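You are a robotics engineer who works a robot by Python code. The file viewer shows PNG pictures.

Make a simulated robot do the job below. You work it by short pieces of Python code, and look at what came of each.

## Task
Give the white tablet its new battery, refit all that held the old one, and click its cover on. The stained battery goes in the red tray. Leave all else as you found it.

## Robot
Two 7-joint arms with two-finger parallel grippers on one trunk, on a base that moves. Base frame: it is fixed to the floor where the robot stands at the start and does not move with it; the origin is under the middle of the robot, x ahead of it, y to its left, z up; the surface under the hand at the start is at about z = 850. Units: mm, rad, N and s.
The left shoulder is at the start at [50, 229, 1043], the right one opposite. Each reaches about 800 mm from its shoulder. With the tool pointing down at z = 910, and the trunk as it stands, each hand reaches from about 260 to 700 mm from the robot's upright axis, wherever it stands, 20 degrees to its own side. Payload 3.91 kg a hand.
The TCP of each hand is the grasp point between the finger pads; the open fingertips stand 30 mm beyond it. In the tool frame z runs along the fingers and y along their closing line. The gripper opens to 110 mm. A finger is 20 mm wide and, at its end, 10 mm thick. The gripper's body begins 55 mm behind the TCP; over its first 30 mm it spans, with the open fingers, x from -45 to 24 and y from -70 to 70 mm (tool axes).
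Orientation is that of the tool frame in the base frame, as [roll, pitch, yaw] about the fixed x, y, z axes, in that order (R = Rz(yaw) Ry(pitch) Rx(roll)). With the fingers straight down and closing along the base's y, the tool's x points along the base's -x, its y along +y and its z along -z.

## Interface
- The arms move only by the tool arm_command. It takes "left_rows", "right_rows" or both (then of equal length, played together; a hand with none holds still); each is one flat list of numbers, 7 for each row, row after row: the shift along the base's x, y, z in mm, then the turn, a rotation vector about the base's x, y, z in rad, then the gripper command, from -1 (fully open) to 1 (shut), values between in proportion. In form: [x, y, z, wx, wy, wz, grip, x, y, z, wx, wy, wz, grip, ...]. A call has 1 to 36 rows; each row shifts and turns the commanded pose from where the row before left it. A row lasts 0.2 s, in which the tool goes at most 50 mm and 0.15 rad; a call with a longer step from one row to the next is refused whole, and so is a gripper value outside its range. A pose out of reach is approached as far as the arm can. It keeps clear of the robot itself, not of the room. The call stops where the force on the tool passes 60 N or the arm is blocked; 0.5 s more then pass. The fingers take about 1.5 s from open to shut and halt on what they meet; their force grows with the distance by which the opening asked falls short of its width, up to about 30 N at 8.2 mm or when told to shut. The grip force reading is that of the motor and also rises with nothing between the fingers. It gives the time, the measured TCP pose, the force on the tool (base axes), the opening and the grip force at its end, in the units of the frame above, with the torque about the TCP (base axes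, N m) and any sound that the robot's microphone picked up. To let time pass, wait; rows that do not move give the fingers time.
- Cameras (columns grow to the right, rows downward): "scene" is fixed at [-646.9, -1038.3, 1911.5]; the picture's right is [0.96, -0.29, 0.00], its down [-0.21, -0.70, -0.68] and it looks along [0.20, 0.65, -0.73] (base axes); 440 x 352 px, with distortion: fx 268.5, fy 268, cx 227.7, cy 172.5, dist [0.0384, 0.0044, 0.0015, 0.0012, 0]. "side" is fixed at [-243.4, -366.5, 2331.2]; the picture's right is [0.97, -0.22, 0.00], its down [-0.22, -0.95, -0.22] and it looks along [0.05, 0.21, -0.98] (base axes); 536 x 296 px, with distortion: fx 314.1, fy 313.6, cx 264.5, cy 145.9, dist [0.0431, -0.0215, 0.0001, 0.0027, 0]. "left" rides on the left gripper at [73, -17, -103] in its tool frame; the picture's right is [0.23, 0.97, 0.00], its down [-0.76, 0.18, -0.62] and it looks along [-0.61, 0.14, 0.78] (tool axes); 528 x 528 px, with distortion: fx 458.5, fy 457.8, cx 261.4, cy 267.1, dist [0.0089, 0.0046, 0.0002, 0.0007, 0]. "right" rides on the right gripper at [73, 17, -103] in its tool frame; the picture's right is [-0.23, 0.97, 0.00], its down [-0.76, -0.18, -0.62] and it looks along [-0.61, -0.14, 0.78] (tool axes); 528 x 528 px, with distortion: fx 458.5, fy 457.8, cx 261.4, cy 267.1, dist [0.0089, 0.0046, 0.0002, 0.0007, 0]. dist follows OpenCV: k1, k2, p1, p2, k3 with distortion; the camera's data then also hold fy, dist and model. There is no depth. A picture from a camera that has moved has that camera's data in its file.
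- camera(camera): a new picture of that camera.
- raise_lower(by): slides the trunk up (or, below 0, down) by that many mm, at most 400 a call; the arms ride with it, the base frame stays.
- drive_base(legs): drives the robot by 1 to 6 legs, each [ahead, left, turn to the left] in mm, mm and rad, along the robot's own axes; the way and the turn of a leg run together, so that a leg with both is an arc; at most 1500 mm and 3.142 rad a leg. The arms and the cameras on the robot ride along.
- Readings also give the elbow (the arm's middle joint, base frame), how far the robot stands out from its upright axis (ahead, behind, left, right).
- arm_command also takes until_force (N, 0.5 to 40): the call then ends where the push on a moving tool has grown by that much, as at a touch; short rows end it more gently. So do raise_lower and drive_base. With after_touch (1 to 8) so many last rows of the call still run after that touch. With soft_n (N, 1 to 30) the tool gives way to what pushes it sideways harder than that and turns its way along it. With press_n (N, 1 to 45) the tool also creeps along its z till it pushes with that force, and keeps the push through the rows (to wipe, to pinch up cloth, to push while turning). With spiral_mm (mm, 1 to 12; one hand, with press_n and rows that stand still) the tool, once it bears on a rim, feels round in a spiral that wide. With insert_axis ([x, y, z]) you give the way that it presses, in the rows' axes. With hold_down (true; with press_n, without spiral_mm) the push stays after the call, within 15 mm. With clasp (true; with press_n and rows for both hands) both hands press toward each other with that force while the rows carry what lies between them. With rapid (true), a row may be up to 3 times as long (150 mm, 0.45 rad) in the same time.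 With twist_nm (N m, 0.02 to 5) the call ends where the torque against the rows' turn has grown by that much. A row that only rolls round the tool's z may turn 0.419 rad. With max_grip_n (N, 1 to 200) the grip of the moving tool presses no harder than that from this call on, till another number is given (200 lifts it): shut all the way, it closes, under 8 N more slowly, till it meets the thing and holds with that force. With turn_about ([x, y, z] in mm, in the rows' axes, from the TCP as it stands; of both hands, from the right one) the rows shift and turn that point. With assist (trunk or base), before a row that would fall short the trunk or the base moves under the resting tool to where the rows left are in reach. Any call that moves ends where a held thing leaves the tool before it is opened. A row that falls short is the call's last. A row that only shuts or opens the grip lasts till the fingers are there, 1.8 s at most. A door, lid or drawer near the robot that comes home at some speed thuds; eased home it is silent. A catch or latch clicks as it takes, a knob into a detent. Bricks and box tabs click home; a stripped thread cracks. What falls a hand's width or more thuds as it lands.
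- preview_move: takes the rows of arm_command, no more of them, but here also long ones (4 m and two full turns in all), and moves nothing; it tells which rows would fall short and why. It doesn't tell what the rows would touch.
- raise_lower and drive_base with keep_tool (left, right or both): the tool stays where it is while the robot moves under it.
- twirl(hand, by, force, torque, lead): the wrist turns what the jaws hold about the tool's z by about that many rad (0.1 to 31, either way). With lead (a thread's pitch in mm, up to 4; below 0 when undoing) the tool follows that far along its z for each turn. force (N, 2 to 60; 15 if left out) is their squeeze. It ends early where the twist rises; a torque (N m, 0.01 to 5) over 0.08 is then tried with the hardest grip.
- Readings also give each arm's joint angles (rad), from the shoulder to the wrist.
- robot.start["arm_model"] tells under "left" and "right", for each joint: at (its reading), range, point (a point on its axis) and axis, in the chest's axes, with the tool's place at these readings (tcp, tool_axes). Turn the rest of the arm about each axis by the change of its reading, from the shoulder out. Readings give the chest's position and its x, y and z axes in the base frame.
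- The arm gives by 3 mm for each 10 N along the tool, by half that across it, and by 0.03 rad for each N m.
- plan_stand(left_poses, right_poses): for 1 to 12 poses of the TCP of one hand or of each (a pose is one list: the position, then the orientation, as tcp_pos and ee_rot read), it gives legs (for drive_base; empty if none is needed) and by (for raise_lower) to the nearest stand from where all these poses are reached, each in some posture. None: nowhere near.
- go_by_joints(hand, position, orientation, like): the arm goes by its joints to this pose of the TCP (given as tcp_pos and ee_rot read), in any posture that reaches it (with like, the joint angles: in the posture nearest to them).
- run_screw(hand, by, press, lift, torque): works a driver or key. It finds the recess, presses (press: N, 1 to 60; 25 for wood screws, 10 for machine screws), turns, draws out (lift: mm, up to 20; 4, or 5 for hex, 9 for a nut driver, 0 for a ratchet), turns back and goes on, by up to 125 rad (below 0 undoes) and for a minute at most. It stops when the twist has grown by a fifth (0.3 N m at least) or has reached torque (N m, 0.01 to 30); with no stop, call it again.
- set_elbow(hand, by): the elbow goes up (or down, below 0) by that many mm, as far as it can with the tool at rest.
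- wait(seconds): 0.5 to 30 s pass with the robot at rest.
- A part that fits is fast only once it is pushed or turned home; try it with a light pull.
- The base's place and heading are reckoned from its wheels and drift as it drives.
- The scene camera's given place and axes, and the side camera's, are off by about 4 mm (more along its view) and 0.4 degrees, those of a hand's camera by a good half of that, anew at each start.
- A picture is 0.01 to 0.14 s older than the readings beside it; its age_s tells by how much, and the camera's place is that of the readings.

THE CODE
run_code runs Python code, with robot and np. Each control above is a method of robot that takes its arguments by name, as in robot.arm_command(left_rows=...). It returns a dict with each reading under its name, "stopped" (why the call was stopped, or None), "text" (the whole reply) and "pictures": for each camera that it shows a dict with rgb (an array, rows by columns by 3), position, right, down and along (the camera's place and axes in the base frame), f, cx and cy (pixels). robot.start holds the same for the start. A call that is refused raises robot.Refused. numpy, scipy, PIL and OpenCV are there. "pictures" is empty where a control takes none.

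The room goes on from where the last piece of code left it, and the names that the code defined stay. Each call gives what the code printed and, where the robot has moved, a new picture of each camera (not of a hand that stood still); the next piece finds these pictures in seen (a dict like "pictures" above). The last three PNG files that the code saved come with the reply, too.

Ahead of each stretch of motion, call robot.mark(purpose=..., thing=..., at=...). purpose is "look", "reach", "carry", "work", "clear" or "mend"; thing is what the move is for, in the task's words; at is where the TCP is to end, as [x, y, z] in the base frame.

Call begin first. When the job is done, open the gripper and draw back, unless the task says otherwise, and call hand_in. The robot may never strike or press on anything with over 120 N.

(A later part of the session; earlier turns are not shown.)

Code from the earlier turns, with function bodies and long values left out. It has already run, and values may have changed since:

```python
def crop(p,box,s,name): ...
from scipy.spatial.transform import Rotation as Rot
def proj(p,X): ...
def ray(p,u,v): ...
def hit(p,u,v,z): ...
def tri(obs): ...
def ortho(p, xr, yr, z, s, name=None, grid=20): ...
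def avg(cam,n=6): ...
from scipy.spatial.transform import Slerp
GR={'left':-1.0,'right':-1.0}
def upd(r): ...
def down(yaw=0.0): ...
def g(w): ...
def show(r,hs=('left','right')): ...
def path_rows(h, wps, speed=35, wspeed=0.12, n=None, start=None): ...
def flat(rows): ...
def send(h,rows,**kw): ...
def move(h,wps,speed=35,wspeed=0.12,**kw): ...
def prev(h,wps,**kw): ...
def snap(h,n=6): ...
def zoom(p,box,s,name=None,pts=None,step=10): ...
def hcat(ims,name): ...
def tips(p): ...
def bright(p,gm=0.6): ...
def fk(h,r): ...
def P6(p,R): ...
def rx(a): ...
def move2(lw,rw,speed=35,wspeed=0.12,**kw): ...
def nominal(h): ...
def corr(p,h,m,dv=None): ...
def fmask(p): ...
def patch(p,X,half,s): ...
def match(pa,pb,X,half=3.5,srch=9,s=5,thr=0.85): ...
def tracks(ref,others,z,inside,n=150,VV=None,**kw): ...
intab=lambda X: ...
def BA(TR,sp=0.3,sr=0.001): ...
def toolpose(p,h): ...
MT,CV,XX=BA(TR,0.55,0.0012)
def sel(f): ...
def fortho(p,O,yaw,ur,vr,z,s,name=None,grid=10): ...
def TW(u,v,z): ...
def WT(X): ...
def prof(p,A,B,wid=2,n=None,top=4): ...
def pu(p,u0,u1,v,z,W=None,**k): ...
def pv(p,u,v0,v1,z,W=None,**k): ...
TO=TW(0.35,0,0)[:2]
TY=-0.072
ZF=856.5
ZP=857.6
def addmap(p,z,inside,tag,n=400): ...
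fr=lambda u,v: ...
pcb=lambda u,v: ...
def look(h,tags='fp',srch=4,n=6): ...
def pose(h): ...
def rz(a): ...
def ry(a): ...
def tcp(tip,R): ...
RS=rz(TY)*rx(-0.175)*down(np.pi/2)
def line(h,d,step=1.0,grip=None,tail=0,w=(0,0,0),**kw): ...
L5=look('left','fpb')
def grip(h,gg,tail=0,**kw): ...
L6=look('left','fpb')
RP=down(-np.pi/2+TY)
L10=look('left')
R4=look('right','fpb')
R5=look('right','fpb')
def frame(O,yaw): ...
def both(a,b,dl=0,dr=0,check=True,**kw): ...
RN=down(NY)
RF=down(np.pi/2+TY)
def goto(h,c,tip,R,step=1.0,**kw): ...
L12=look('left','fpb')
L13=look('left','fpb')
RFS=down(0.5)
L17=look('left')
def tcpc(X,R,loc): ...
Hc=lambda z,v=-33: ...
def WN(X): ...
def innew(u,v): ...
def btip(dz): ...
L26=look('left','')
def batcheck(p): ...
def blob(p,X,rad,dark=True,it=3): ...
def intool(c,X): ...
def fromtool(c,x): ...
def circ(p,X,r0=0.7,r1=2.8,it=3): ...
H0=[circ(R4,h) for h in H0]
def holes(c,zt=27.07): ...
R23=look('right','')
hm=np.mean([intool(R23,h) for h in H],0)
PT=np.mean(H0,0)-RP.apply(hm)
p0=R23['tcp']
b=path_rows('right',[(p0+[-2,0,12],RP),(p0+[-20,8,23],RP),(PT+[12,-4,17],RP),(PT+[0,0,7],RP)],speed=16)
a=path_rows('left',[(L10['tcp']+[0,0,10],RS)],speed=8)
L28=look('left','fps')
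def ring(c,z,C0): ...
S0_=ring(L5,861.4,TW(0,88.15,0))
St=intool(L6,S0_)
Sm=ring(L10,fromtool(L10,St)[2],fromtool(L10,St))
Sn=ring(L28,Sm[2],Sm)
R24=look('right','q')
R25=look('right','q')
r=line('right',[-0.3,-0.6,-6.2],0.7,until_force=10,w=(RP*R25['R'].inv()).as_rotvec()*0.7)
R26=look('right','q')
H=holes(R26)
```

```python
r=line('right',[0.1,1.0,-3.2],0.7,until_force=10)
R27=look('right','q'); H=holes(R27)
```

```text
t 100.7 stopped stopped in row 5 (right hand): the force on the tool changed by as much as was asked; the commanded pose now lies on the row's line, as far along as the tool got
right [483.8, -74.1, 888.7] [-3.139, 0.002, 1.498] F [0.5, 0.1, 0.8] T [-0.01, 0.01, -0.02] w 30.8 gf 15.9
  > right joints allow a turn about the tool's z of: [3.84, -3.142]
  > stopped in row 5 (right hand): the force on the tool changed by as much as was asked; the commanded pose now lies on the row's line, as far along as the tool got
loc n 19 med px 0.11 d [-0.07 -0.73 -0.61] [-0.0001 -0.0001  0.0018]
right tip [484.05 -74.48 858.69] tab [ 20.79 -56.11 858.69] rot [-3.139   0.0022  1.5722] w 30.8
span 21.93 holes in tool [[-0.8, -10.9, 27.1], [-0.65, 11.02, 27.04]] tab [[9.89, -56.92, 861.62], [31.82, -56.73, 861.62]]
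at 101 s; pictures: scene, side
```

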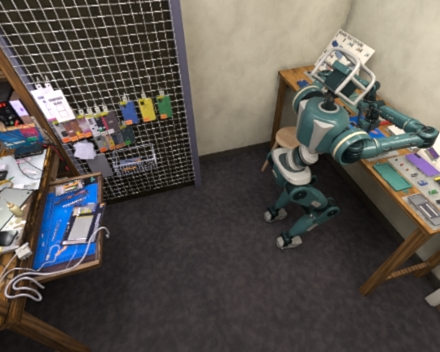

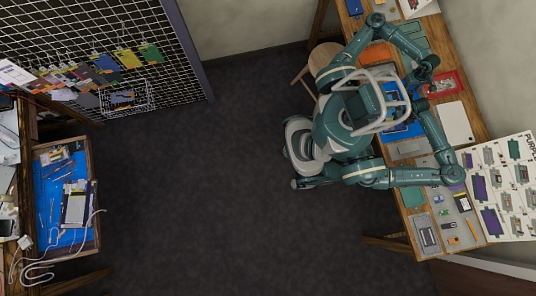

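```python
robot.mark(purpose='work',thing='plug plate, pressed home from above with the fingertips',at=list(R27['tcp']+[0,0,3]))
r=grip('right',g(36))
R28=look('right','q'); H=[circ(R28,h) for h in H0]; print(np.round([WT(h) for h in H],2))
ok=max(np.linalg.norm(a-b) for a,b in zip(H,H0))<0.8
if ok:
    r=send('right',[[0,0,2.5,0,0,0,g(36)],[0,0,3.5,0,0,0,g(36)],[0,0,0,0,0,0,g(36)],[0]*6+[g(17)]]); show(r,('right',))
    R29=look('right','q')
    hcat([zoom(bright(R28),(170,110,380,260),3),zoom(bright(R29),(170,110,380,260),3)],'a.png')
```

```text
t 101.2 stopped None
right [484.2, -74.1, 888.8] [-3.137, 0.002, 1.498] F [-0.7, 0.9, 2.6] T [-0.01, 0.01, 0.0] w 36.0 gf 0.1
  > right joints allow a turn about the tool's z of: [3.84, -3.142]
loc n 20 med px 0.11 d [-0.11 -1.   -0.57] [-0.0001 -0.0001  0.0015]
right tip [484.61 -75.61 858.38] tab [ 21.43 -57.19 858.38] rot [-3.1373  0.002   1.5716] w 36.0
[[  9.9  -57.38 861.4 ]
 [ 31.86 -57.32 861.4 ]]
at 101 s; pictures: scene, right, side
```

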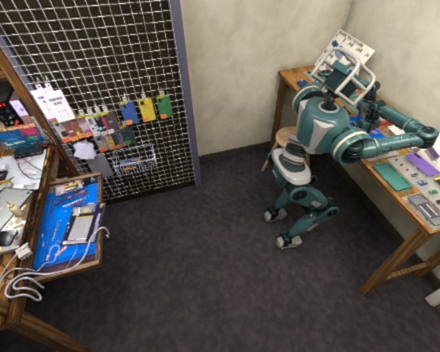

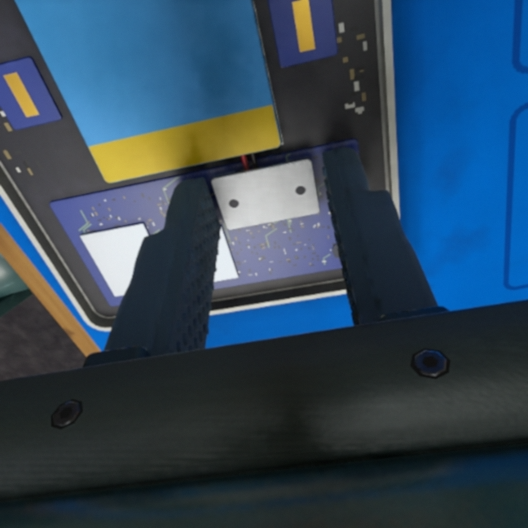

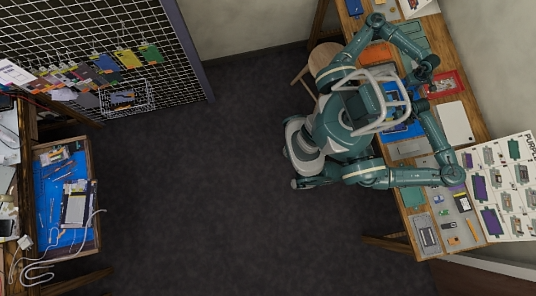

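```python
def holes3(c):
    H=[circ(c,h) for h in H0]; s=np.linalg.norm(H0[1]-H0[0])/np.linalg.norm(H[1]-H[0]); H3=[c['position']+(h-c['position'])*s for h in H]
    print('at seat height',np.round([WT(h) for h in H],2).tolist(),'by span',np.round([WT(h) for h in H3],2).tolist())
holes3(R28)
r=send('right',[[0,0,3,0,0,0,g(36)],[-0.4,0.5,4.5,0,0,0,g(36)],[0,0,0,0,0,0,g(36)],[0]*6+[g(17)]]); show(r,('right',))
R29=look('right','q')
r=line('right',[0,0,861.9-R29['tip'][2]-5],0.8,until_force=14)
R30=look('right','q')
hcat([zoom(bright(R29),(170,110,380,260),3),zoom(bright(R30),(170,110,380,260),3)],'a.png')
```

```text
at seat height [[9.9, -57.38, 861.4], [31.86, -57.32, 861.4]] by span [[10.18, -56.63, 862.71], [31.92, -56.58, 862.71]]
t 102.9 stopped None
right [483.6, -74.2, 895.0] [-3.139, 0.002, 1.498] F [0.5, -0.9, -0.3] T [0.03, -0.01, 0.03] w 16.8 gf 0.0
  > right joints allow a turn about the tool's z of: [3.665, -3.142]
loc n 11 med px 0.11 d [-0.69 -0.61 -0.45] [-0.     -0.      0.0015]
right tip [483.9  -74.52 865.32] tab [ 20.65 -56.16 865.32] rot [-3.1392  0.0017  1.5726] w 16.8
t 105.3 stopped None
right [484.3, -74.2, 890.4] [-3.141, 0.002, 1.498] F [-0.1, -1.6, 10.0] T [-0.04, -0.01, 0.02] w 16.8 gf 0.0
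  > right joints allow a turn about the tool's z of: [3.665, -3.142]
  > heard: snap
loc n 11 med px 0.07 d [-0.57 -0.85 -0.5 ] [-0.0001 -0.0001  0.0014]
right tip [483.99 -74.6  860.41] tab [ 20.74 -56.23 860.41] rot [-3.1399  0.0009  1.5721] w 16.8
at 105 s; pictures: scene, right, side, a.png
```

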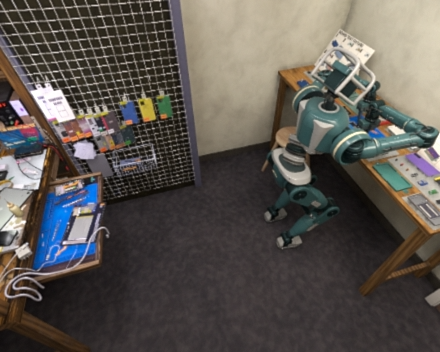

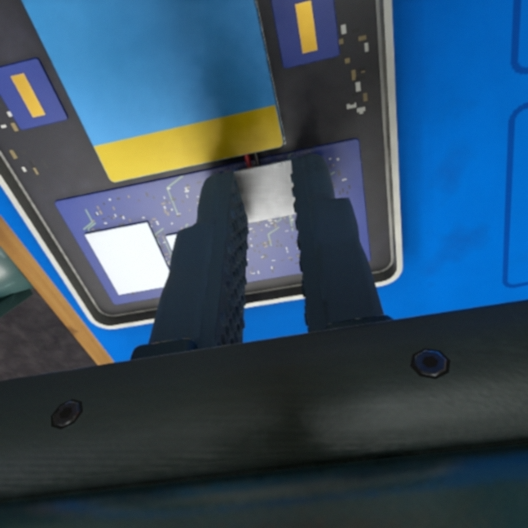

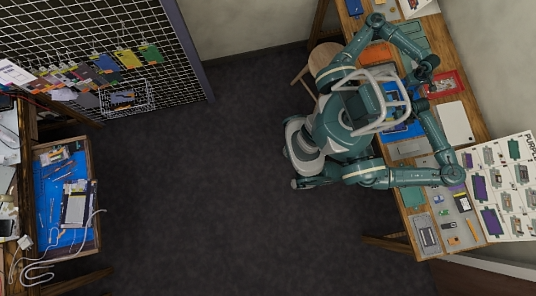

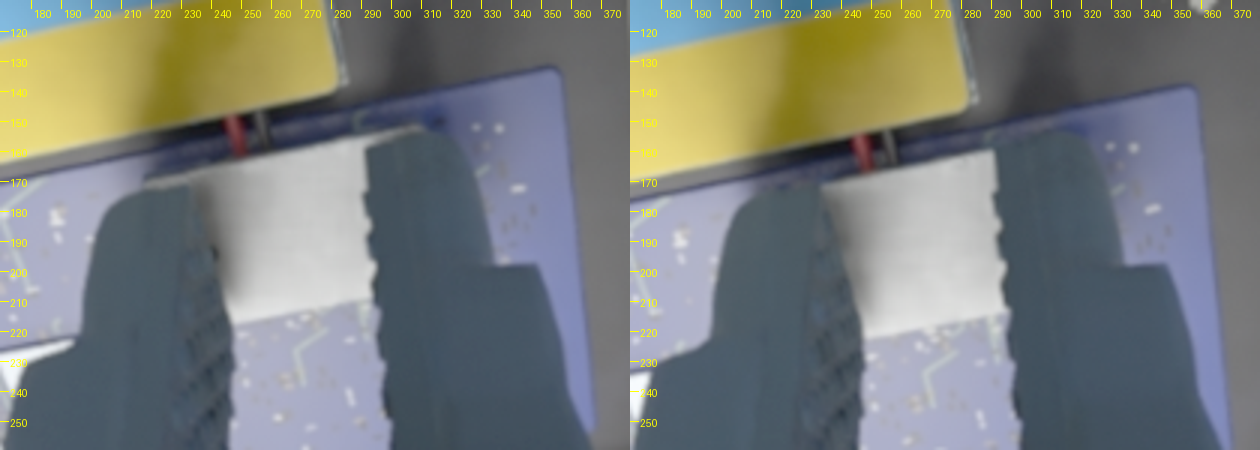

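```python
robot.mark(purpose='reach',thing='speaker on the mat (right hand draws back from the plate)',at=list(L10['tcp']+[0,0,1]))
d=L28['R'].apply(intool(L28,Sn)-St)+[0,0,1.2]
a=[list(d/5)+[0,0,0,GR['left']]]*5
gg=GR['right']; b=[[0,0,4,0,0,0,gg],[0,0,6,0,0,0,gg],[1,-2,6,0,0,0,g(30)],[2,-4,5,0,0,0,g(45)],[2,-4,3,0,0,0,g(56)]]
r=both(a,b)
R31=look('right','q'); holes3(R31); L29=look('left','fps'); Sn=ring(L29,Sm[2],Sm)
hcat([zoom(bright(L10),(170,110,380,260),3),zoom(bright(L29),(170,110,380,260),3)],'a.png')
```

```text
rows 5 least gap between hands 70
t 106.6 stopped None
left [589.7, 67.9, 885.9] [3.138, -0.176, -1.643] F [-0.3, 0.3, -0.5] T [-0.02, -0.02, 0.03] w 51.7 gf 0.1
right [490.0, -83.9, 910.8] [-3.141, 0.0, 1.498] F [-0.2, 0.3, 0.5] T [-0.01, -0.01, 0.02] w 56.3 gf 0.1
  > left joints allow a turn about the tool's z of: [2.443, -3.491]
  > right joints allow a turn about the tool's z of: [3.84, -3.142]
loc n 18 med px 0.16 d [-0.67 -1.01 -0.79] [-0.0002 -0.0002  0.0021]
right tip [489.62 -84.19 880.31] tab [ 27.04 -65.39 880.31] rot [-3.1408 -0.      1.5729] w 56.3
at seat height [[9.96, -56.57, 861.4], [31.71, -56.52, 861.4]] by span [[9.98, -56.53, 861.5], [31.72, -56.48, 861.5]]
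loc n 6 med px 0.33 d [-0.81 -0.52 -0.3 ] [ 0.     -0.      0.0018]
left tip [588.    62.09 855.7 ] tab [114.65  87.59 855.7 ] rot [ 3.138  -0.175  -1.5682] w 51.7
ring [(-10.79, 208), (-8.14, -175), (8.19, 157), (10.84, -198)] [(-7.44, 226), (-4.94, -194), (4.89, 173), (7.39, -191)] tool [ 3.1  -0.08 28.95] tab [114.74  84.72 857.27]
at 107 s; pictures: scene, right, left, side, a.png
```

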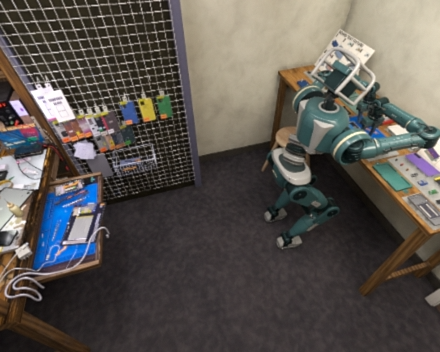

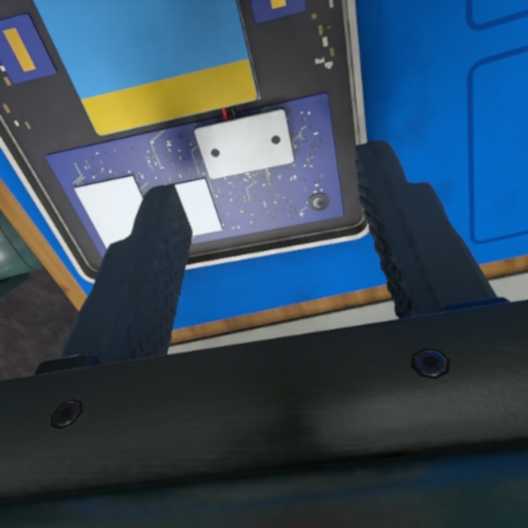

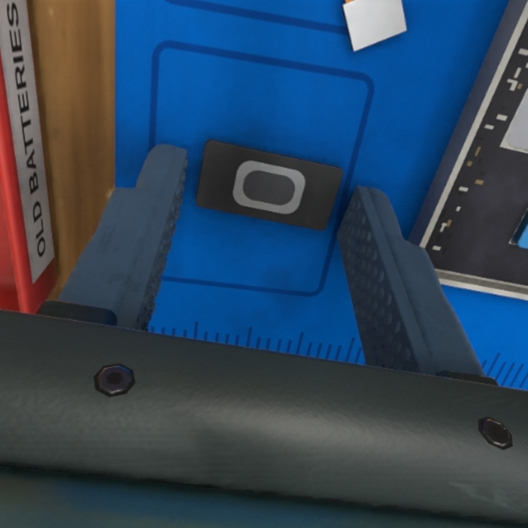

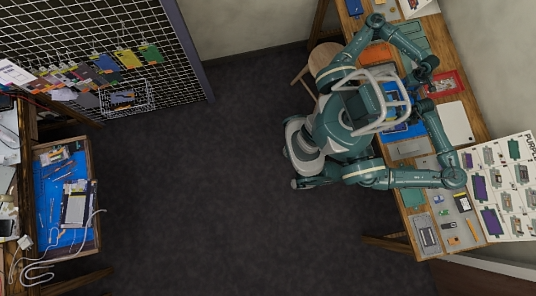

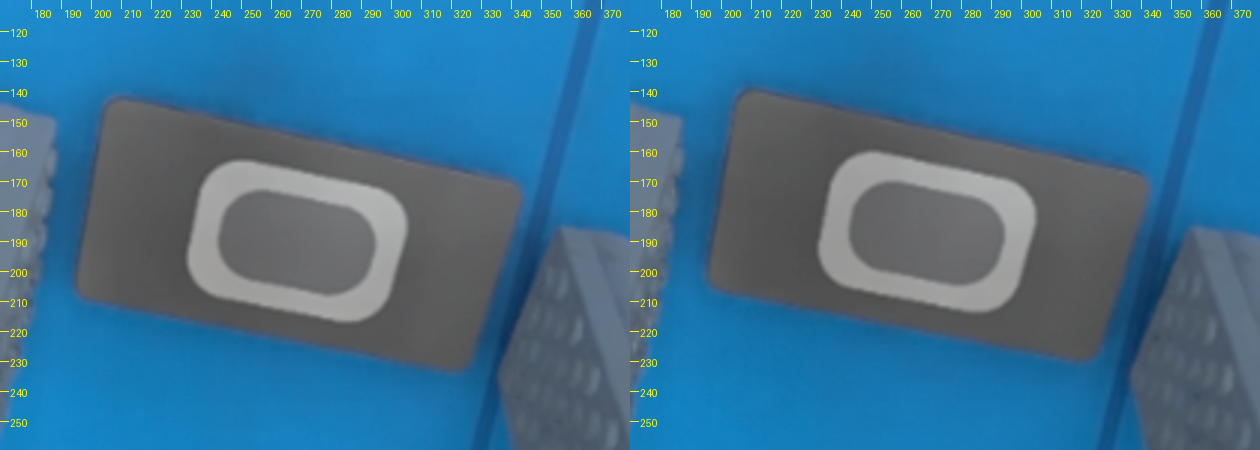

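```python
r=send('left',[[0,0,-1.0,0,0,0,GR['left']],[0]*6+[GR['left']],[0]*6+[1]],max_grip_n=20); show(r,('left',))
L30=look('left','fps'); Sn=ring(L30,Sm[2],Sm); St2=intool(L30,Sn)
assert 42<r['left_grip_width']<45
print(addmap(L5,ZF,lambda u,v:48<abs(u)<56 and 20<v<95,'k'))
PT=S0_-RS.apply(St2); p0=L30['tcp']
robot.mark(purpose='carry',thing='speaker, back to its seat over the new battery (right hand goes to the cover)',at=list(PT))
a=path_rows('left',[(p0+[-2,0,12],RS),(p0+[-20,2,23],RS),(PT+[12,-1,18],RS),(PT+[0,0,9],RS)],speed=16)
b=path_rows('right',[(tcp([560,-190,915],RN),down(-0.8)),(tcp([675,-232,922],RN),down(-0.035),g(70))],speed=22,wspeed=0.12)
t=robot.preview_move(right_rows=flat(b))['text']; assert 'every row' in t,t
r=both(a,b,dl=7)
L31=look('left','k'); X=fromtool(L31,St2); Sn=ring(L31,X[2],X); R32=look('right','')
ortho(R32,(630,850),(-350,-100),866,4.5,'b.png',10)
```

```text
t 107.9 stopped None
left [589.0, 67.7, 884.5] [3.14, -0.176, -1.644] F [-0.1, -0.4, 0.0] T [0.01, -0.02, 0.0] w 43.2 gf 16.9
  > left joints allow a turn about the tool's z of: [2.443, -3.491]
loc n 6 med px 0.37 d [-0.84 -0.67 -0.31] [ 0.     -0.      0.0021]
left tip [588.05  61.96 854.44] tab [114.7   87.47 854.44] rot [ 3.1392 -0.1748 -1.5688] w 43.2
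ring [(-10.84, 202), (-8.19, -172), (8.14, 147), (10.84, -189)] [(-7.49, 247), (-4.97, -176), (4.97, 147), (7.44, -212)] tool [ 3.13 -0.03 27.68] tab [114.74  84.79 857.27]
21
rows 18 least gap between hands 88
t 111.9 stopped None
left [475.2, 78.9, 898.4] [3.14, -0.176, -1.643] F [0.4, -0.3, 0.7] T [-0.01, 0.02, -0.01] w 43.2 gf 16.9
right [674.3, -230.7, 951.3] [-3.14, 0.002, 3.108] F [-0.2, 0.5, -0.1] T [-0.05, 0.02, 0.0] w 70.0 gf 0.0
  > left joints allow a turn about the tool's z of: [2.618, -3.316]
  > right joints allow a turn about the tool's z of: [5.236, -0.698]
loc n 17 med px 0.07 d [-0.35 -0.9  -0.16] [ 0.     -0.      0.0006]
left tip [474.11  72.59 868.3 ] tab [  0.3   89.87 868.3 ] rot [ 3.1384 -0.1748 -1.5694] w 43.2
ring [(-10.84, 251), (-8.18, -211), (8.18, 206), (10.84, -249)] [(-7.49, 299), (-4.99, -212), (4.94, 187), (7.44, -269)] tool [ 3.14 -0.03 27.68] tab [  0.34  87.18 871.13]
no loc 0
right tip [ 674.93 -230.81  921.59] tab [ 222.42 -198.3   921.59] rot [-3.1396  0.0033 -3.1031] w 70.0
at 112 s; pictures: scene, right, left, side, b.png
```

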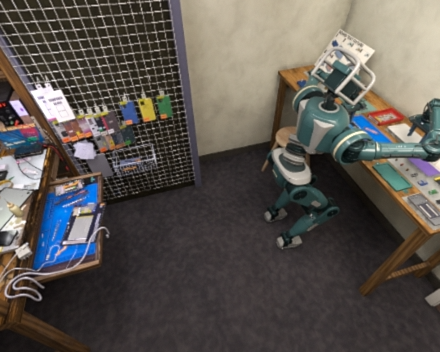

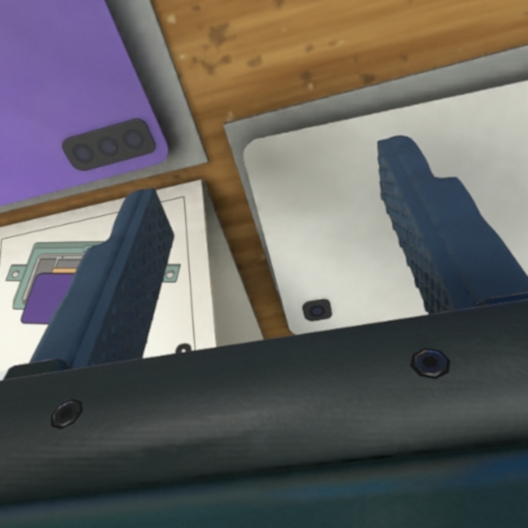

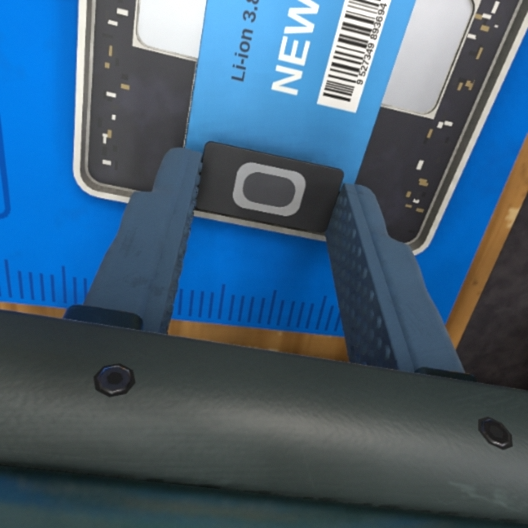

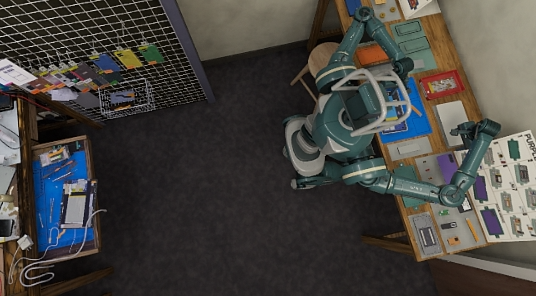

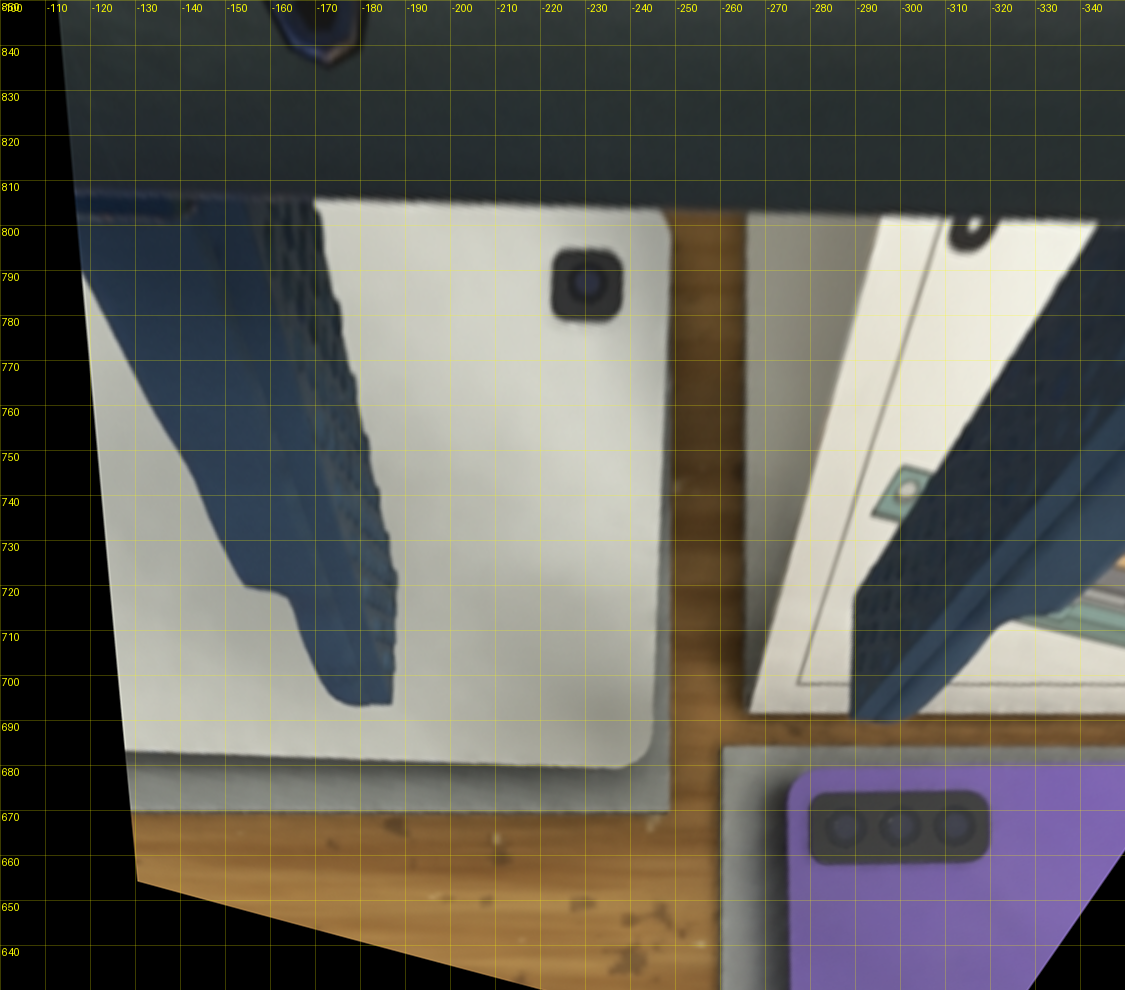

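```python
r=line('left',[-0.35,0.4,-6.0],1.5,tail=1)
L32=look('left','k'); X=fromtool(L32,St2); Sn=ring(L32,X[2],X)
e=S0_-Sn; print(e)
if np.linalg.norm(e[:2])<0.9:
    robot.mark(purpose='work',thing='speaker, pressed home',at=list(PT))
    r=line('left',[e[0]*.7,e[1]*.7,e[2]-4.2],0.8,until_force=13)
    L33=look('left','k'); Sn=ring(L33,861.4,S0_)
    hcat([zoom(bright(L6),(170,110,380,260),3),zoom(bright(L33),(170,110,380,260),3)],'a.png')
```

```text
t 113.3 stopped None
left [473.7, 79.8, 890.5] [3.14, -0.176, -1.644] F [0.5, -0.6, -0.6] T [-0.01, -0.02, 0.02] w 43.2 gf 17.1
  > left joints allow a turn about the tool's z of: [2.618, -3.316]
loc n 17 med px 0.08 d [-0.06 -0.85 -0.58] [ 0.0001 -0.      0.0003]
left tip [473.37  73.39 860.68] tab [ -0.49  90.61 860.68] rot [ 3.1396 -0.1755 -1.571 ] w 43.2
ring [(-10.84, 247), (-8.18, -208), (8.18, 203), (10.84, -248)] [(-7.44, 298), (-4.94, -211), (4.94, 184), (7.44, -268)] tool [ 3.11 -0.03 27.68] tab [ -0.46  87.95 863.51]
[ 0.39506669  0.14883884 -2.11451551]
t 115.1 stopped None
left [474.2, 79.1, 888.7] [3.14, -0.178, -1.643] F [-0.3, 1.6, 9.1] T [0.0, 0.07, 0.05] w 43.2 gf 17.2
  > left joints allow a turn about the tool's z of: [2.618, -3.316]
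  > heard: snap
loc n 17 med px 0.08 d [-0.18 -0.4  -0.24] [ 0.      0.     -0.0019]
left tip [473.71  73.59 858.39] tab [ -0.18  90.83 858.39] rot [ 3.1404 -0.1768 -1.5716] w 43.2
ring [(-10.84, 249), (-8.18, -207), (8.13, 205), (10.79, -248)] [(-7.44, 298), (-4.94, -212), (4.94, 186), (7.44, -267)] tool [ 3.2  -0.05 27.51] tab [ -0.12  88.13 861.4 ]
at 115 s; pictures: scene, left, side, a.png
```

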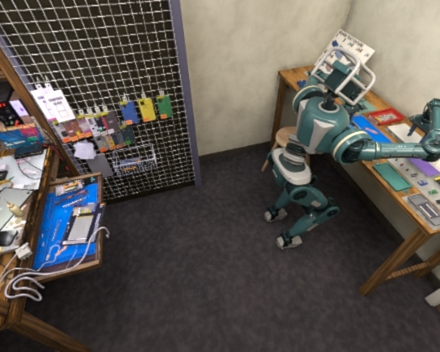

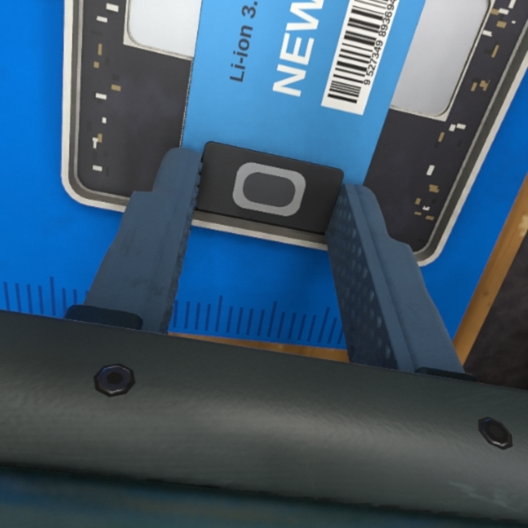

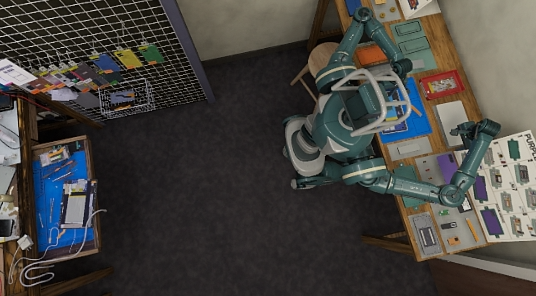

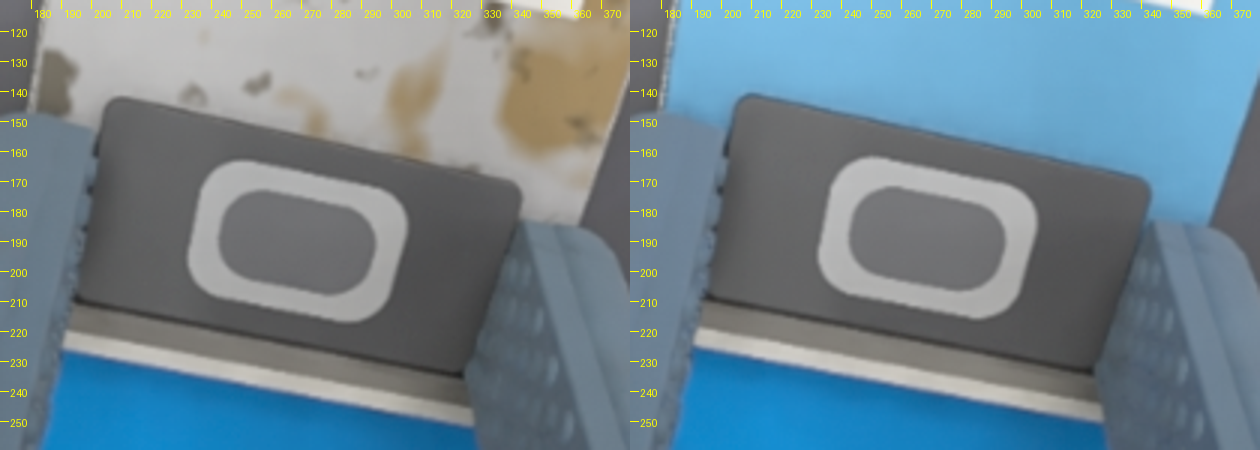

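```python
robot.mark(purpose='clear',thing='speaker, refitted',at=list(L33['tcp']+[0,0,14]))
r=send('left',[[0,0,1.6,0,0,0,1]]*2+[[0]*6+[1],[0]*6+[g(51)]]); show(r,('left',))
L34=look('left','k'); Sn=ring(L34,861.4,S0_)
assert 'pop' not in r['text'] and np.linalg.norm(Sn-S0_)<0.3
robot.mark(purpose='reach',thing='flex cable on the mat',at=list(L17['tcp']))
t0=L34['tip']; Rm=Slerp([0,1],Rot.concatenate([RS,RFS]))
r=move('left',[(tcp(t0+[0,0,13],RS),RS),(tcp(t0+[16,-10,24],Rm(0.1)),Rm(0.1),g(60)),(L17['tcp']+[-10,6,26],RFS,g(101)),(L17['tcp']+[0,0,10],RFS)],speed=18,wspeed=0.12)
L35=look('left','')
def flexpose(c,z,C0,yaw):
    C=np.array(C0[:2],float)
    for i in range(2):
        W=frame(C,yaw); e=[]
        for s in(-1,1):
            a=pv(c,s*40.5,-12.5,12.5,z,W=W,wid=2,top=6); lo=max([x for x in a if x[0]<0],key=lambda x:x[1])[0]; hi=min([x for x in a if x[0]>0],key=lambda x:x[1])[0]
            b=pu(c,s*35-4,s*35+4,0,z,W=W,wid=3,top=1)[0][0]; e.append((b,(lo+hi)/2,hi-lo))
        C=W((e[0][0]+e[1][0])/2,(e[0][1]+e[1][1])/2,z)[:2]; yaw+=(e[1][1]-e[0][1])/81
    X=np.array([C[0],C[1],z]); print('flex span %.2f widths %.2f %.2f'%(e[1][0]-e[0][0],e[0][2],e[1][2]),'yaw-TY %.4f'%(yaw-TY),'tool',np.round(intool(c,X),2),'tab',np.round(WT(X),2)); return X,yaw
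F0,Fy=flexpose(L12,861.4,TW(0,-12,0),TY); Ft=intool(L13,F0)
X=fromtool(L17,Ft); Fm,Fmy=flexpose(L17,X[2],X,0.5-np.pi/2); Fn,Fny=flexpose(L35,Fm[2],Fm,Fmy)
```

```text
t 116.3 stopped None
left [474.7, 78.9, 888.7] [3.138, -0.176, -1.643] F [0.0, -0.3, 0.8] T [-0.01, 0.03, 0.03] w 50.9 gf 0.0
  > left joints allow a turn about the tool's z of: [2.618, -3.316]
loc n 17 med px 0.07 d [ 0.33 -0.46 -0.18] [ 0.     -0.     -0.0014]
left tip [474.17  73.45 858.44] tab [  0.29  90.73 858.44] rot [ 3.1382 -0.1754 -1.5716] w 50.9
ring [(-10.84, 259), (-8.18, -202), (8.18, 217), (10.84, -279)] [(-7.44, 300), (-4.94, -230), (4.89, 191), (7.49, -268)] tool [ 3.08  0.37 27.54] tab [ -0.07  88.13 861.4 ]
t 119.4 stopped None
left [587.3, -26.9, 891.8] [-3.139, -0.001, -2.639] F [-0.5, 0.5, 0.4] T [-0.02, -0.02, 0.04] w 100.5 gf 0.1
  > left joints allow a turn about the tool's z of: [1.571, -4.363]
no loc 0
left tip [586.97 -26.93 861.41] tab [120.03  -1.28 861.41] rot [-3.1384  0.0001 -2.5667] w 100.5
flex span 69.50 widths 15.13 15.08 yaw-TY 0.0009 tool [ 1.35  0.14 25.82] tab [ -0.13 -12.06 861.4 ]
flex span 69.34 widths 15.11 15.16 yaw-TY -0.9963 tool [ 1.44 -0.05 25.85] tab [119.5   -1.38 856.2 ]
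flex span 69.24 widths 15.11 15.16 yaw-TY -0.9957 tool [ 0.7  -0.36 35.21] tab [119.64  -1.97 856.2 ]
at 119 s; pictures: scene, left, side
```

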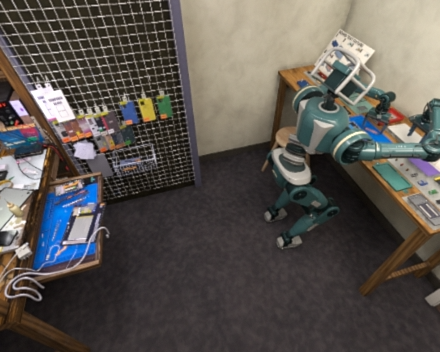

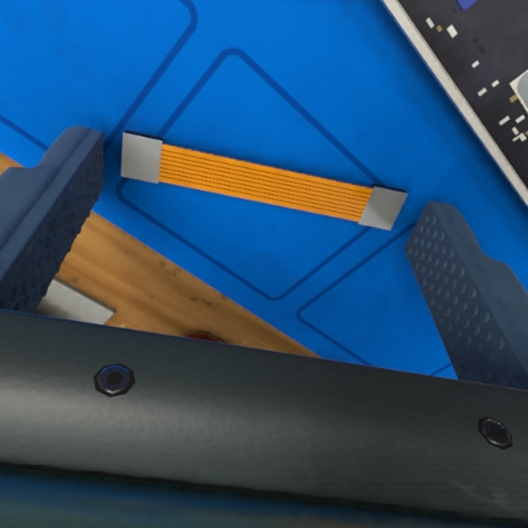

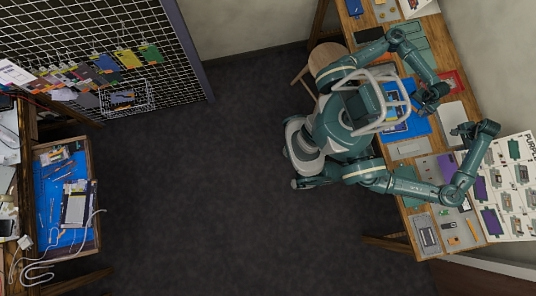

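```python
r=line('left',L35['R'].apply([0.3,-0.3,8.1]),1.7,tail=1,w=(RFS*L35['R'].inv()).as_rotvec()*0.6)
L36=look('left',''); Fn,Fny=flexpose(L36,Fm[2],Fm,Fmy)
hcat([zoom(bright(L17),(90,110,440,270),2.5).rotate(90,expand=True),zoom(bright(L36),(90,110,440,270),2.5).rotate(90,expand=True)],'a.png')
```

```text
t 120.6 stopped None
left [587.1, -26.9, 883.1] [-3.139, 0.001, -2.637] F [0.5, -0.3, -0.2] T [0.02, 0.03, 0.01] w 100.5 gf 0.1
  > left joints allow a turn about the tool's z of: [1.571, -4.363]
no loc 0
left tip [587.37 -26.39 853.09] tab [120.39  -0.71 853.09] rot [-3.1388  0.002  -2.5654] w 100.5
flex span 68.84 widths 15.08 15.08 yaw-TY -0.9957 tool [ 1.41 -0.46 26.89] tab [119.45  -1.86 856.2 ]
at 121 s; pictures: scene, left, side, a.png
```

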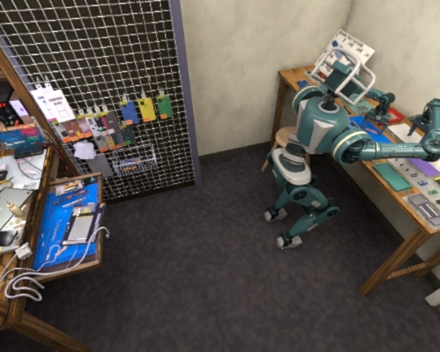

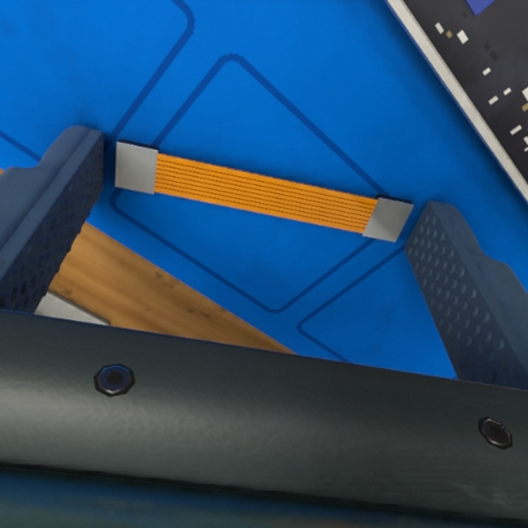

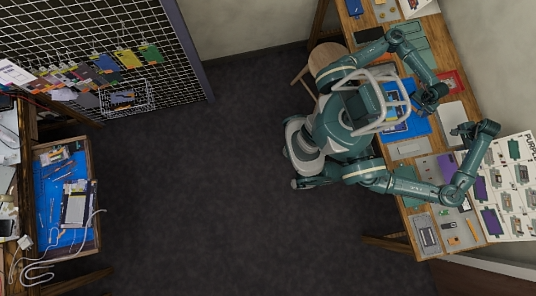

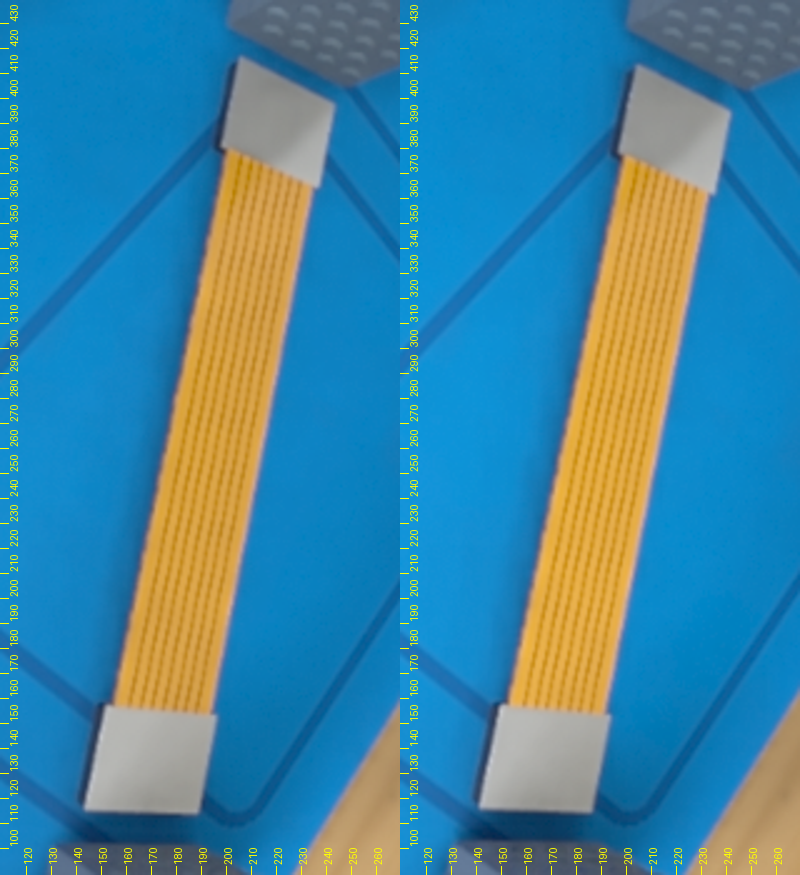

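```python
r=send('left',[[0.2,-0.3,-0.9,0,0,0,GR['left']],[0]*6+[GR['left']],[0]*6+[g(86)]],max_grip_n=16); show(r,('left',))
L37=look('left','')
def flex3(c,z,C0,yaw):
    X,y=flexpose(c,z,C0,yaw); W=frame(X,y)
    sp=pu(c,31,39,0,z,W=W,wid=3,top=1)[0][0]-pu(c,-39,-31,0,z,W=W,wid=3,top=1)[0][0]
    X=c['position']+(X-c['position'])*69.45/sp; print('  by span: tool',np.round(intool(c,X),2),'tab',np.round(WT(X),2)); return X,y
Fn,Fny=flex3(L37,Fm[2],Fm,Fmy); Ft2=intool(L37,Fn)
assert 92<r['left_grip_width']<95
print(addmap(L12,ZF,lambda u,v:49<abs(u)<56 and -42<v<50 and not(-24<v<1),'m'),addmap(L12,ZP,lambda u,v:-58<v<-48 and(-47<u<0 or 41<u<47),'m'))
PT=F0-RF.apply(Ft2); p0=L37['tcp']
robot.mark(purpose='carry',thing='flex cable, back over the new battery to its sockets',at=list(PT))
r=move('left',[(p0+[-2,0,12],RFS),(p0+[-20,0,24],down(0.6)),(PT+[12,0,18],down(1.46)),(PT+[0,0,8],RF)],speed=16,wspeed=0.12)
L38=look('left','m'); X=fromtool(L38,Ft2); Fn,Fny=flex3(L38,X[2],X,TY)
```

```text
t 121.9 stopped None
left [587.2, -27.0, 882.4] [-3.139, 0.002, -2.641] F [-0.3, -0.1, -0.4] T [0.0, -0.02, -0.01] w 93.2 gf 13.6
  > left joints allow a turn about the tool's z of: [1.571, -4.189]
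no loc 0
left tip [587.14 -26.56 852.33] tab [120.17  -0.89 852.33] rot [-3.1385  0.0012 -2.5685] w 93.2
flex span 69.03 widths 15.11 15.16 yaw-TY -0.9911 tool [ 1.21 -0.28 26.13] tab [119.29  -1.78 856.2 ]
  by span: tool [ 0.79 -0.18 26.9 ] tab [119.59  -1.46 855.43]
13 26
t 125.0 stopped None
left [466.1, -28.8, 895.7] [3.14, 0.002, -1.646] F [0.1, -1.6, 0.1] T [-0.05, -0.04, 0.03] w 93.2 gf 14.2
  > left joints allow a turn about the tool's z of: [2.967, -2.967]
loc n 32 med px 0.12 d [0.49 0.47 0.76] [-0.0001 -0.      0.0011]
left tip [465.73 -28.6  867.15] tab [ -0.79 -11.67 867.15] rot [ 3.1394  0.0024 -1.5724] w 93.2
flex span 69.64 widths 15.18 15.08 yaw-TY 0.0019 tool [ 0.79 -0.13 26.9 ] tab [ -0.65 -12.46 870.25]
  by span: tool [ 0.98 -0.17 26.55] tab [ -0.61 -12.66 870.59]
at 125 s; pictures: scene, left, side
```

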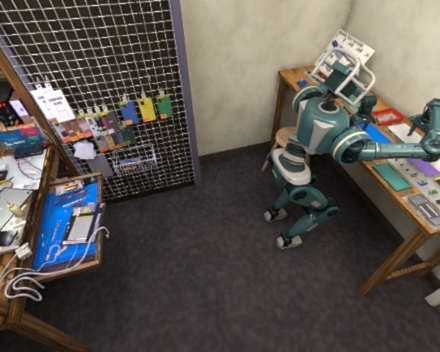

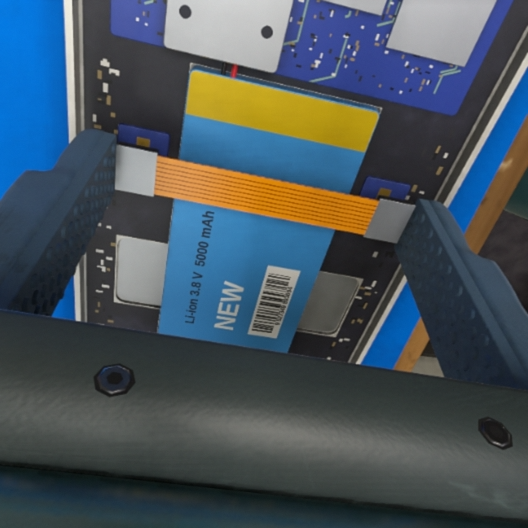

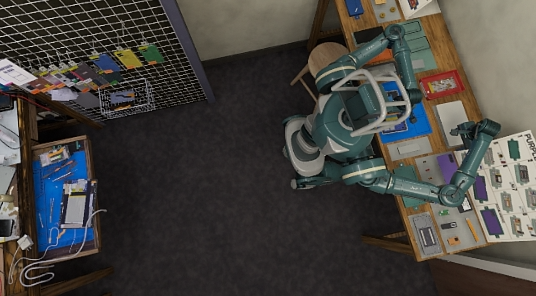

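```python
r=line('left',[0.4,0.1,-5.0],1.3,tail=1)
L39=look('left','m'); X=fromtool(L39,Ft2); Fn,Fny=flex3(L39,X[2],X,TY)
e=F0-Fn; print(e)
if np.linalg.norm(e[:2])<1.0:
    robot.mark(purpose='work',thing='flex cable, plugs pressed home',at=list(PT))
    r=line('left',[e[0]*.7,e[1]*.7,e[2]-4.2],0.8,until_force=13)
    L40=look('left','m'); Fn,Fny=flex3(L40,861.4,F0,TY)
    hcat([zoom(bright(L13),(90,110,440,270),2.5).rotate(90,expand=True),zoom(bright(L40),(90,110,440,270),2.5).rotate(90,expand=True)],'a.png')
```

```text
t 126.0 stopped None
left [465.4, -27.9, 892.4] [3.14, 0.002, -1.646] F [0.9, 0.9, 0.4] T [0.01, 0.0, 0.03] w 93.2 gf 13.9
  > left joints allow a turn about the tool's z of: [2.967, -2.967]
loc n 31 med px 0.12 d [0.51 0.49 0.16] [ 0.     -0.     -0.0002]
left tip [466.88 -28.02 862.15] tab [  0.33 -11.   862.15] rot [ 3.1399  0.002  -1.5734] w 93.2
flex span 69.60 widths 15.18 15.08 yaw-TY 0.0012 tool [ 0.79 -0.15 26.9 ] tab [  0.48 -11.79 865.25]
  by span: tool [ 0.94 -0.19 26.63] tab [  0.52 -11.95 865.52]
[-0.64866036 -0.06938566 -4.11839303]
t 128.5 stopped None
left [466.7, -27.6, 888.0] [3.137, 0.001, -1.65] F [-6.6, 0.2, 10.4] T [-0.02, 0.19, 0.03] w 93.2 gf 13.8
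  > left joints allow a turn about the tool's z of: [2.967, -2.967]
  > heard: snap
loc n 31 med px 0.14 d [-0.58 -0.07  0.22] [0.0002 0.0002 0.001 ]
left tip [466.3  -28.25 857.55] tab [ -0.24 -11.27 857.55] rot [ 3.1363  0.0012 -1.5757] w 93.2
flex span 69.50 widths 15.08 15.08 yaw-TY 0.0006 tool [ 0.83 -0.1  26.15] tab [ -0.13 -12.11 861.4 ]
  by span: tool [ 0.88 -0.11 26.06] tab [ -0.11 -12.16 861.49]
at 129 s; pictures: scene, left, side, a.png
```

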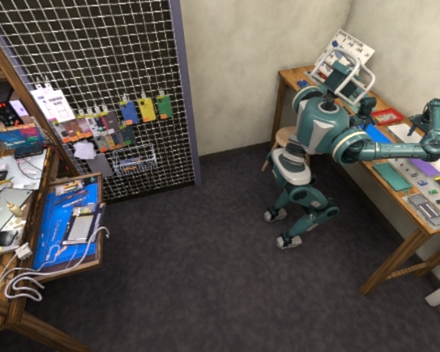

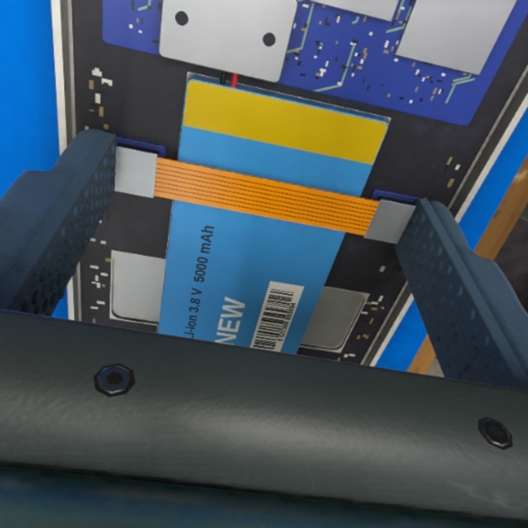

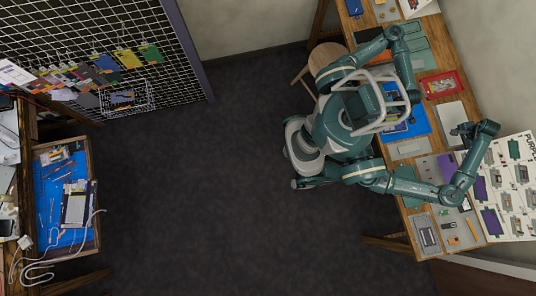

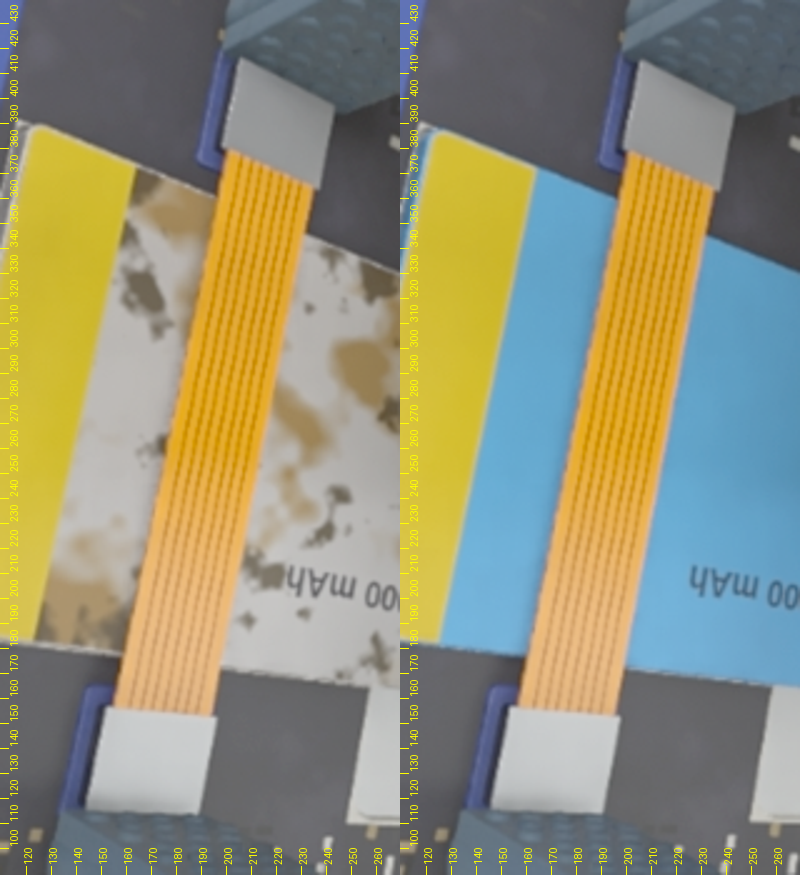

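```python
robot.mark(purpose='clear',thing='flex cable, refitted',at=list(L40['tcp']+[0,0,25]))
gg=GR['left']
r=send('left',[[-0.1,0,1.6,0,0,0,gg]]*2+[[0]*6+[gg],[0]*6+[g(97.3)]]); show(r,('left',))
assert 'pop' not in r['text'] and r['left_grip_width']>95.5
gg=GR['left']
r=send('left',[[0,0,3,0,0,0,gg],[0,0,7,0,0,0,gg],[2,0,10,0,0,0,gg],[4,0,8,0,0,0,gg]]); show(r,('left',))
L41=look('left','m'); Fn,Fny=flex3(L41,861.4,F0,TY); holes3(L41)
fortho(bright(L41,.8),TO,TY,(-68,68),(-80,95),860,6.5,'a.png')
# cover
CO=[743,-142]; CY=-0.036; CW=frame(CO,CY)
for z in(866,868):
    print(z,'L near',pu(L26,-70,-52,80,z,W=CW,top=3),pu(L26,-70,-52,15,z,W=CW,top=3),'far',pu(L26,56,72,80,z,W=CW,top=1),'end',pv(L26,-40,98,112,z,W=CW,top=2),pv(L26,45,98,112,z,W=CW,top=2))
    print(z,'R near',pu(R32,-70,-52,-85,z,W=CW,top=3),pu(R32,-70,-52,5,z,W=CW,top=3),'end',pv(R32,-40,-112,-98,z,W=CW,top=2),pv(R32,45,-112,-98,z,W=CW,top=2))
    print(z,'R1 near',pu(CV['R1'],-70,-54,-85,z,W=CW,top=4))
hcat([zoom(bright(CV['R1']),(350,280,450,340),6),zoom(L26,(200,90,300,200),6)],'b.png')
print('board',hit(R32,201,180,851),hit(R32,260,336,851))
```

```text
t 129.6 stopped None
left [468.1, -27.5, 885.9] [3.133, 0.0, -1.645] F [-0.3, 0.9, 2.1] T [0.05, 0.16, -0.04] w 97.2 gf 0.1
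  > left joints allow a turn about the tool's z of: [2.967, -2.967]
t 130.7 stopped None
left [472.6, -30.2, 914.7] [3.137, -0.002, -1.649] F [0.2, 0.7, 0.2] T [-0.01, 0.0, 0.02] w 97.1 gf 0.0
  > left joints allow a turn about the tool's z of: [2.967, -2.967]
loc n 30 med px 0.11 d [-0.15  0.37 -0.16] [ 0.     -0.      0.0006]
left tip [472.17 -29.07 884.44] tab [  5.68 -11.66 884.44] rot [ 3.1372 -0.0014 -1.5745] w 97.1
flex span 69.60 widths 15.18 15.08 yaw-TY 0.0012 tool [ 0.31  5.75 53.07] tab [ -0.18 -11.99 861.4 ]
  by span: tool [ 0.41  5.72 52.85] tab [ -0.14 -12.09 861.62]
at seat height [[9.69, -56.58, 861.4], [31.55, -56.46, 861.4]] by span [[9.77, -56.72, 862.22], [31.51, -56.6, 862.22]]
866 L near [(-63.97, -22), (-63.61, -22), (-60.3, 241)] [(-63.11, -27), (-60.45, 318), (-59.54, -24)] far [(66.16, -150)] end [(104.12, -229), (105.68, -38)] [(103.82, -209), (108.14, -73)]
866 R near [(-69.8, 30), (-62.53, -16), (-60.22, 170)] [(-65.07, -23), (-63.72, -27), (-60.2, 226)] end [(-108.37, 67), (-104.8, 104)] [(-106.63, -12), (-105.03, 145)]
866 R1 near [(-67.74, -22), (-67.04, -24), (-59.72, 124), (-56.71, -123)]
868 L near [(-64.72, -22), (-62.16, -19), (-61.1, 243)] [(-64.97, -26), (-63.92, -28), (-61.2, 321)] far [(64.0, -151)] end [(103.87, -229), (105.38, -39)] [(103.52, -220), (107.89, -75)]
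868 R near [(-65.09, -13), (-63.33, -16), (-61.03, 172)] [(-65.73, -26), (-64.22, -26), (-61.05, 229)] end [(-107.97, 66), (-104.5, 107)] [(-106.18, -11), (-104.72, 148)]
868 R1 near [(-69.0, -24), (-61.82, 126), (-58.82, -126)]
board [ 699.34112994 -270.62130061  851.        ] [ 815.38076614 -271.46779149  851.        ]
at 131 s; pictures: scene, left, side, a.png, b.png
```

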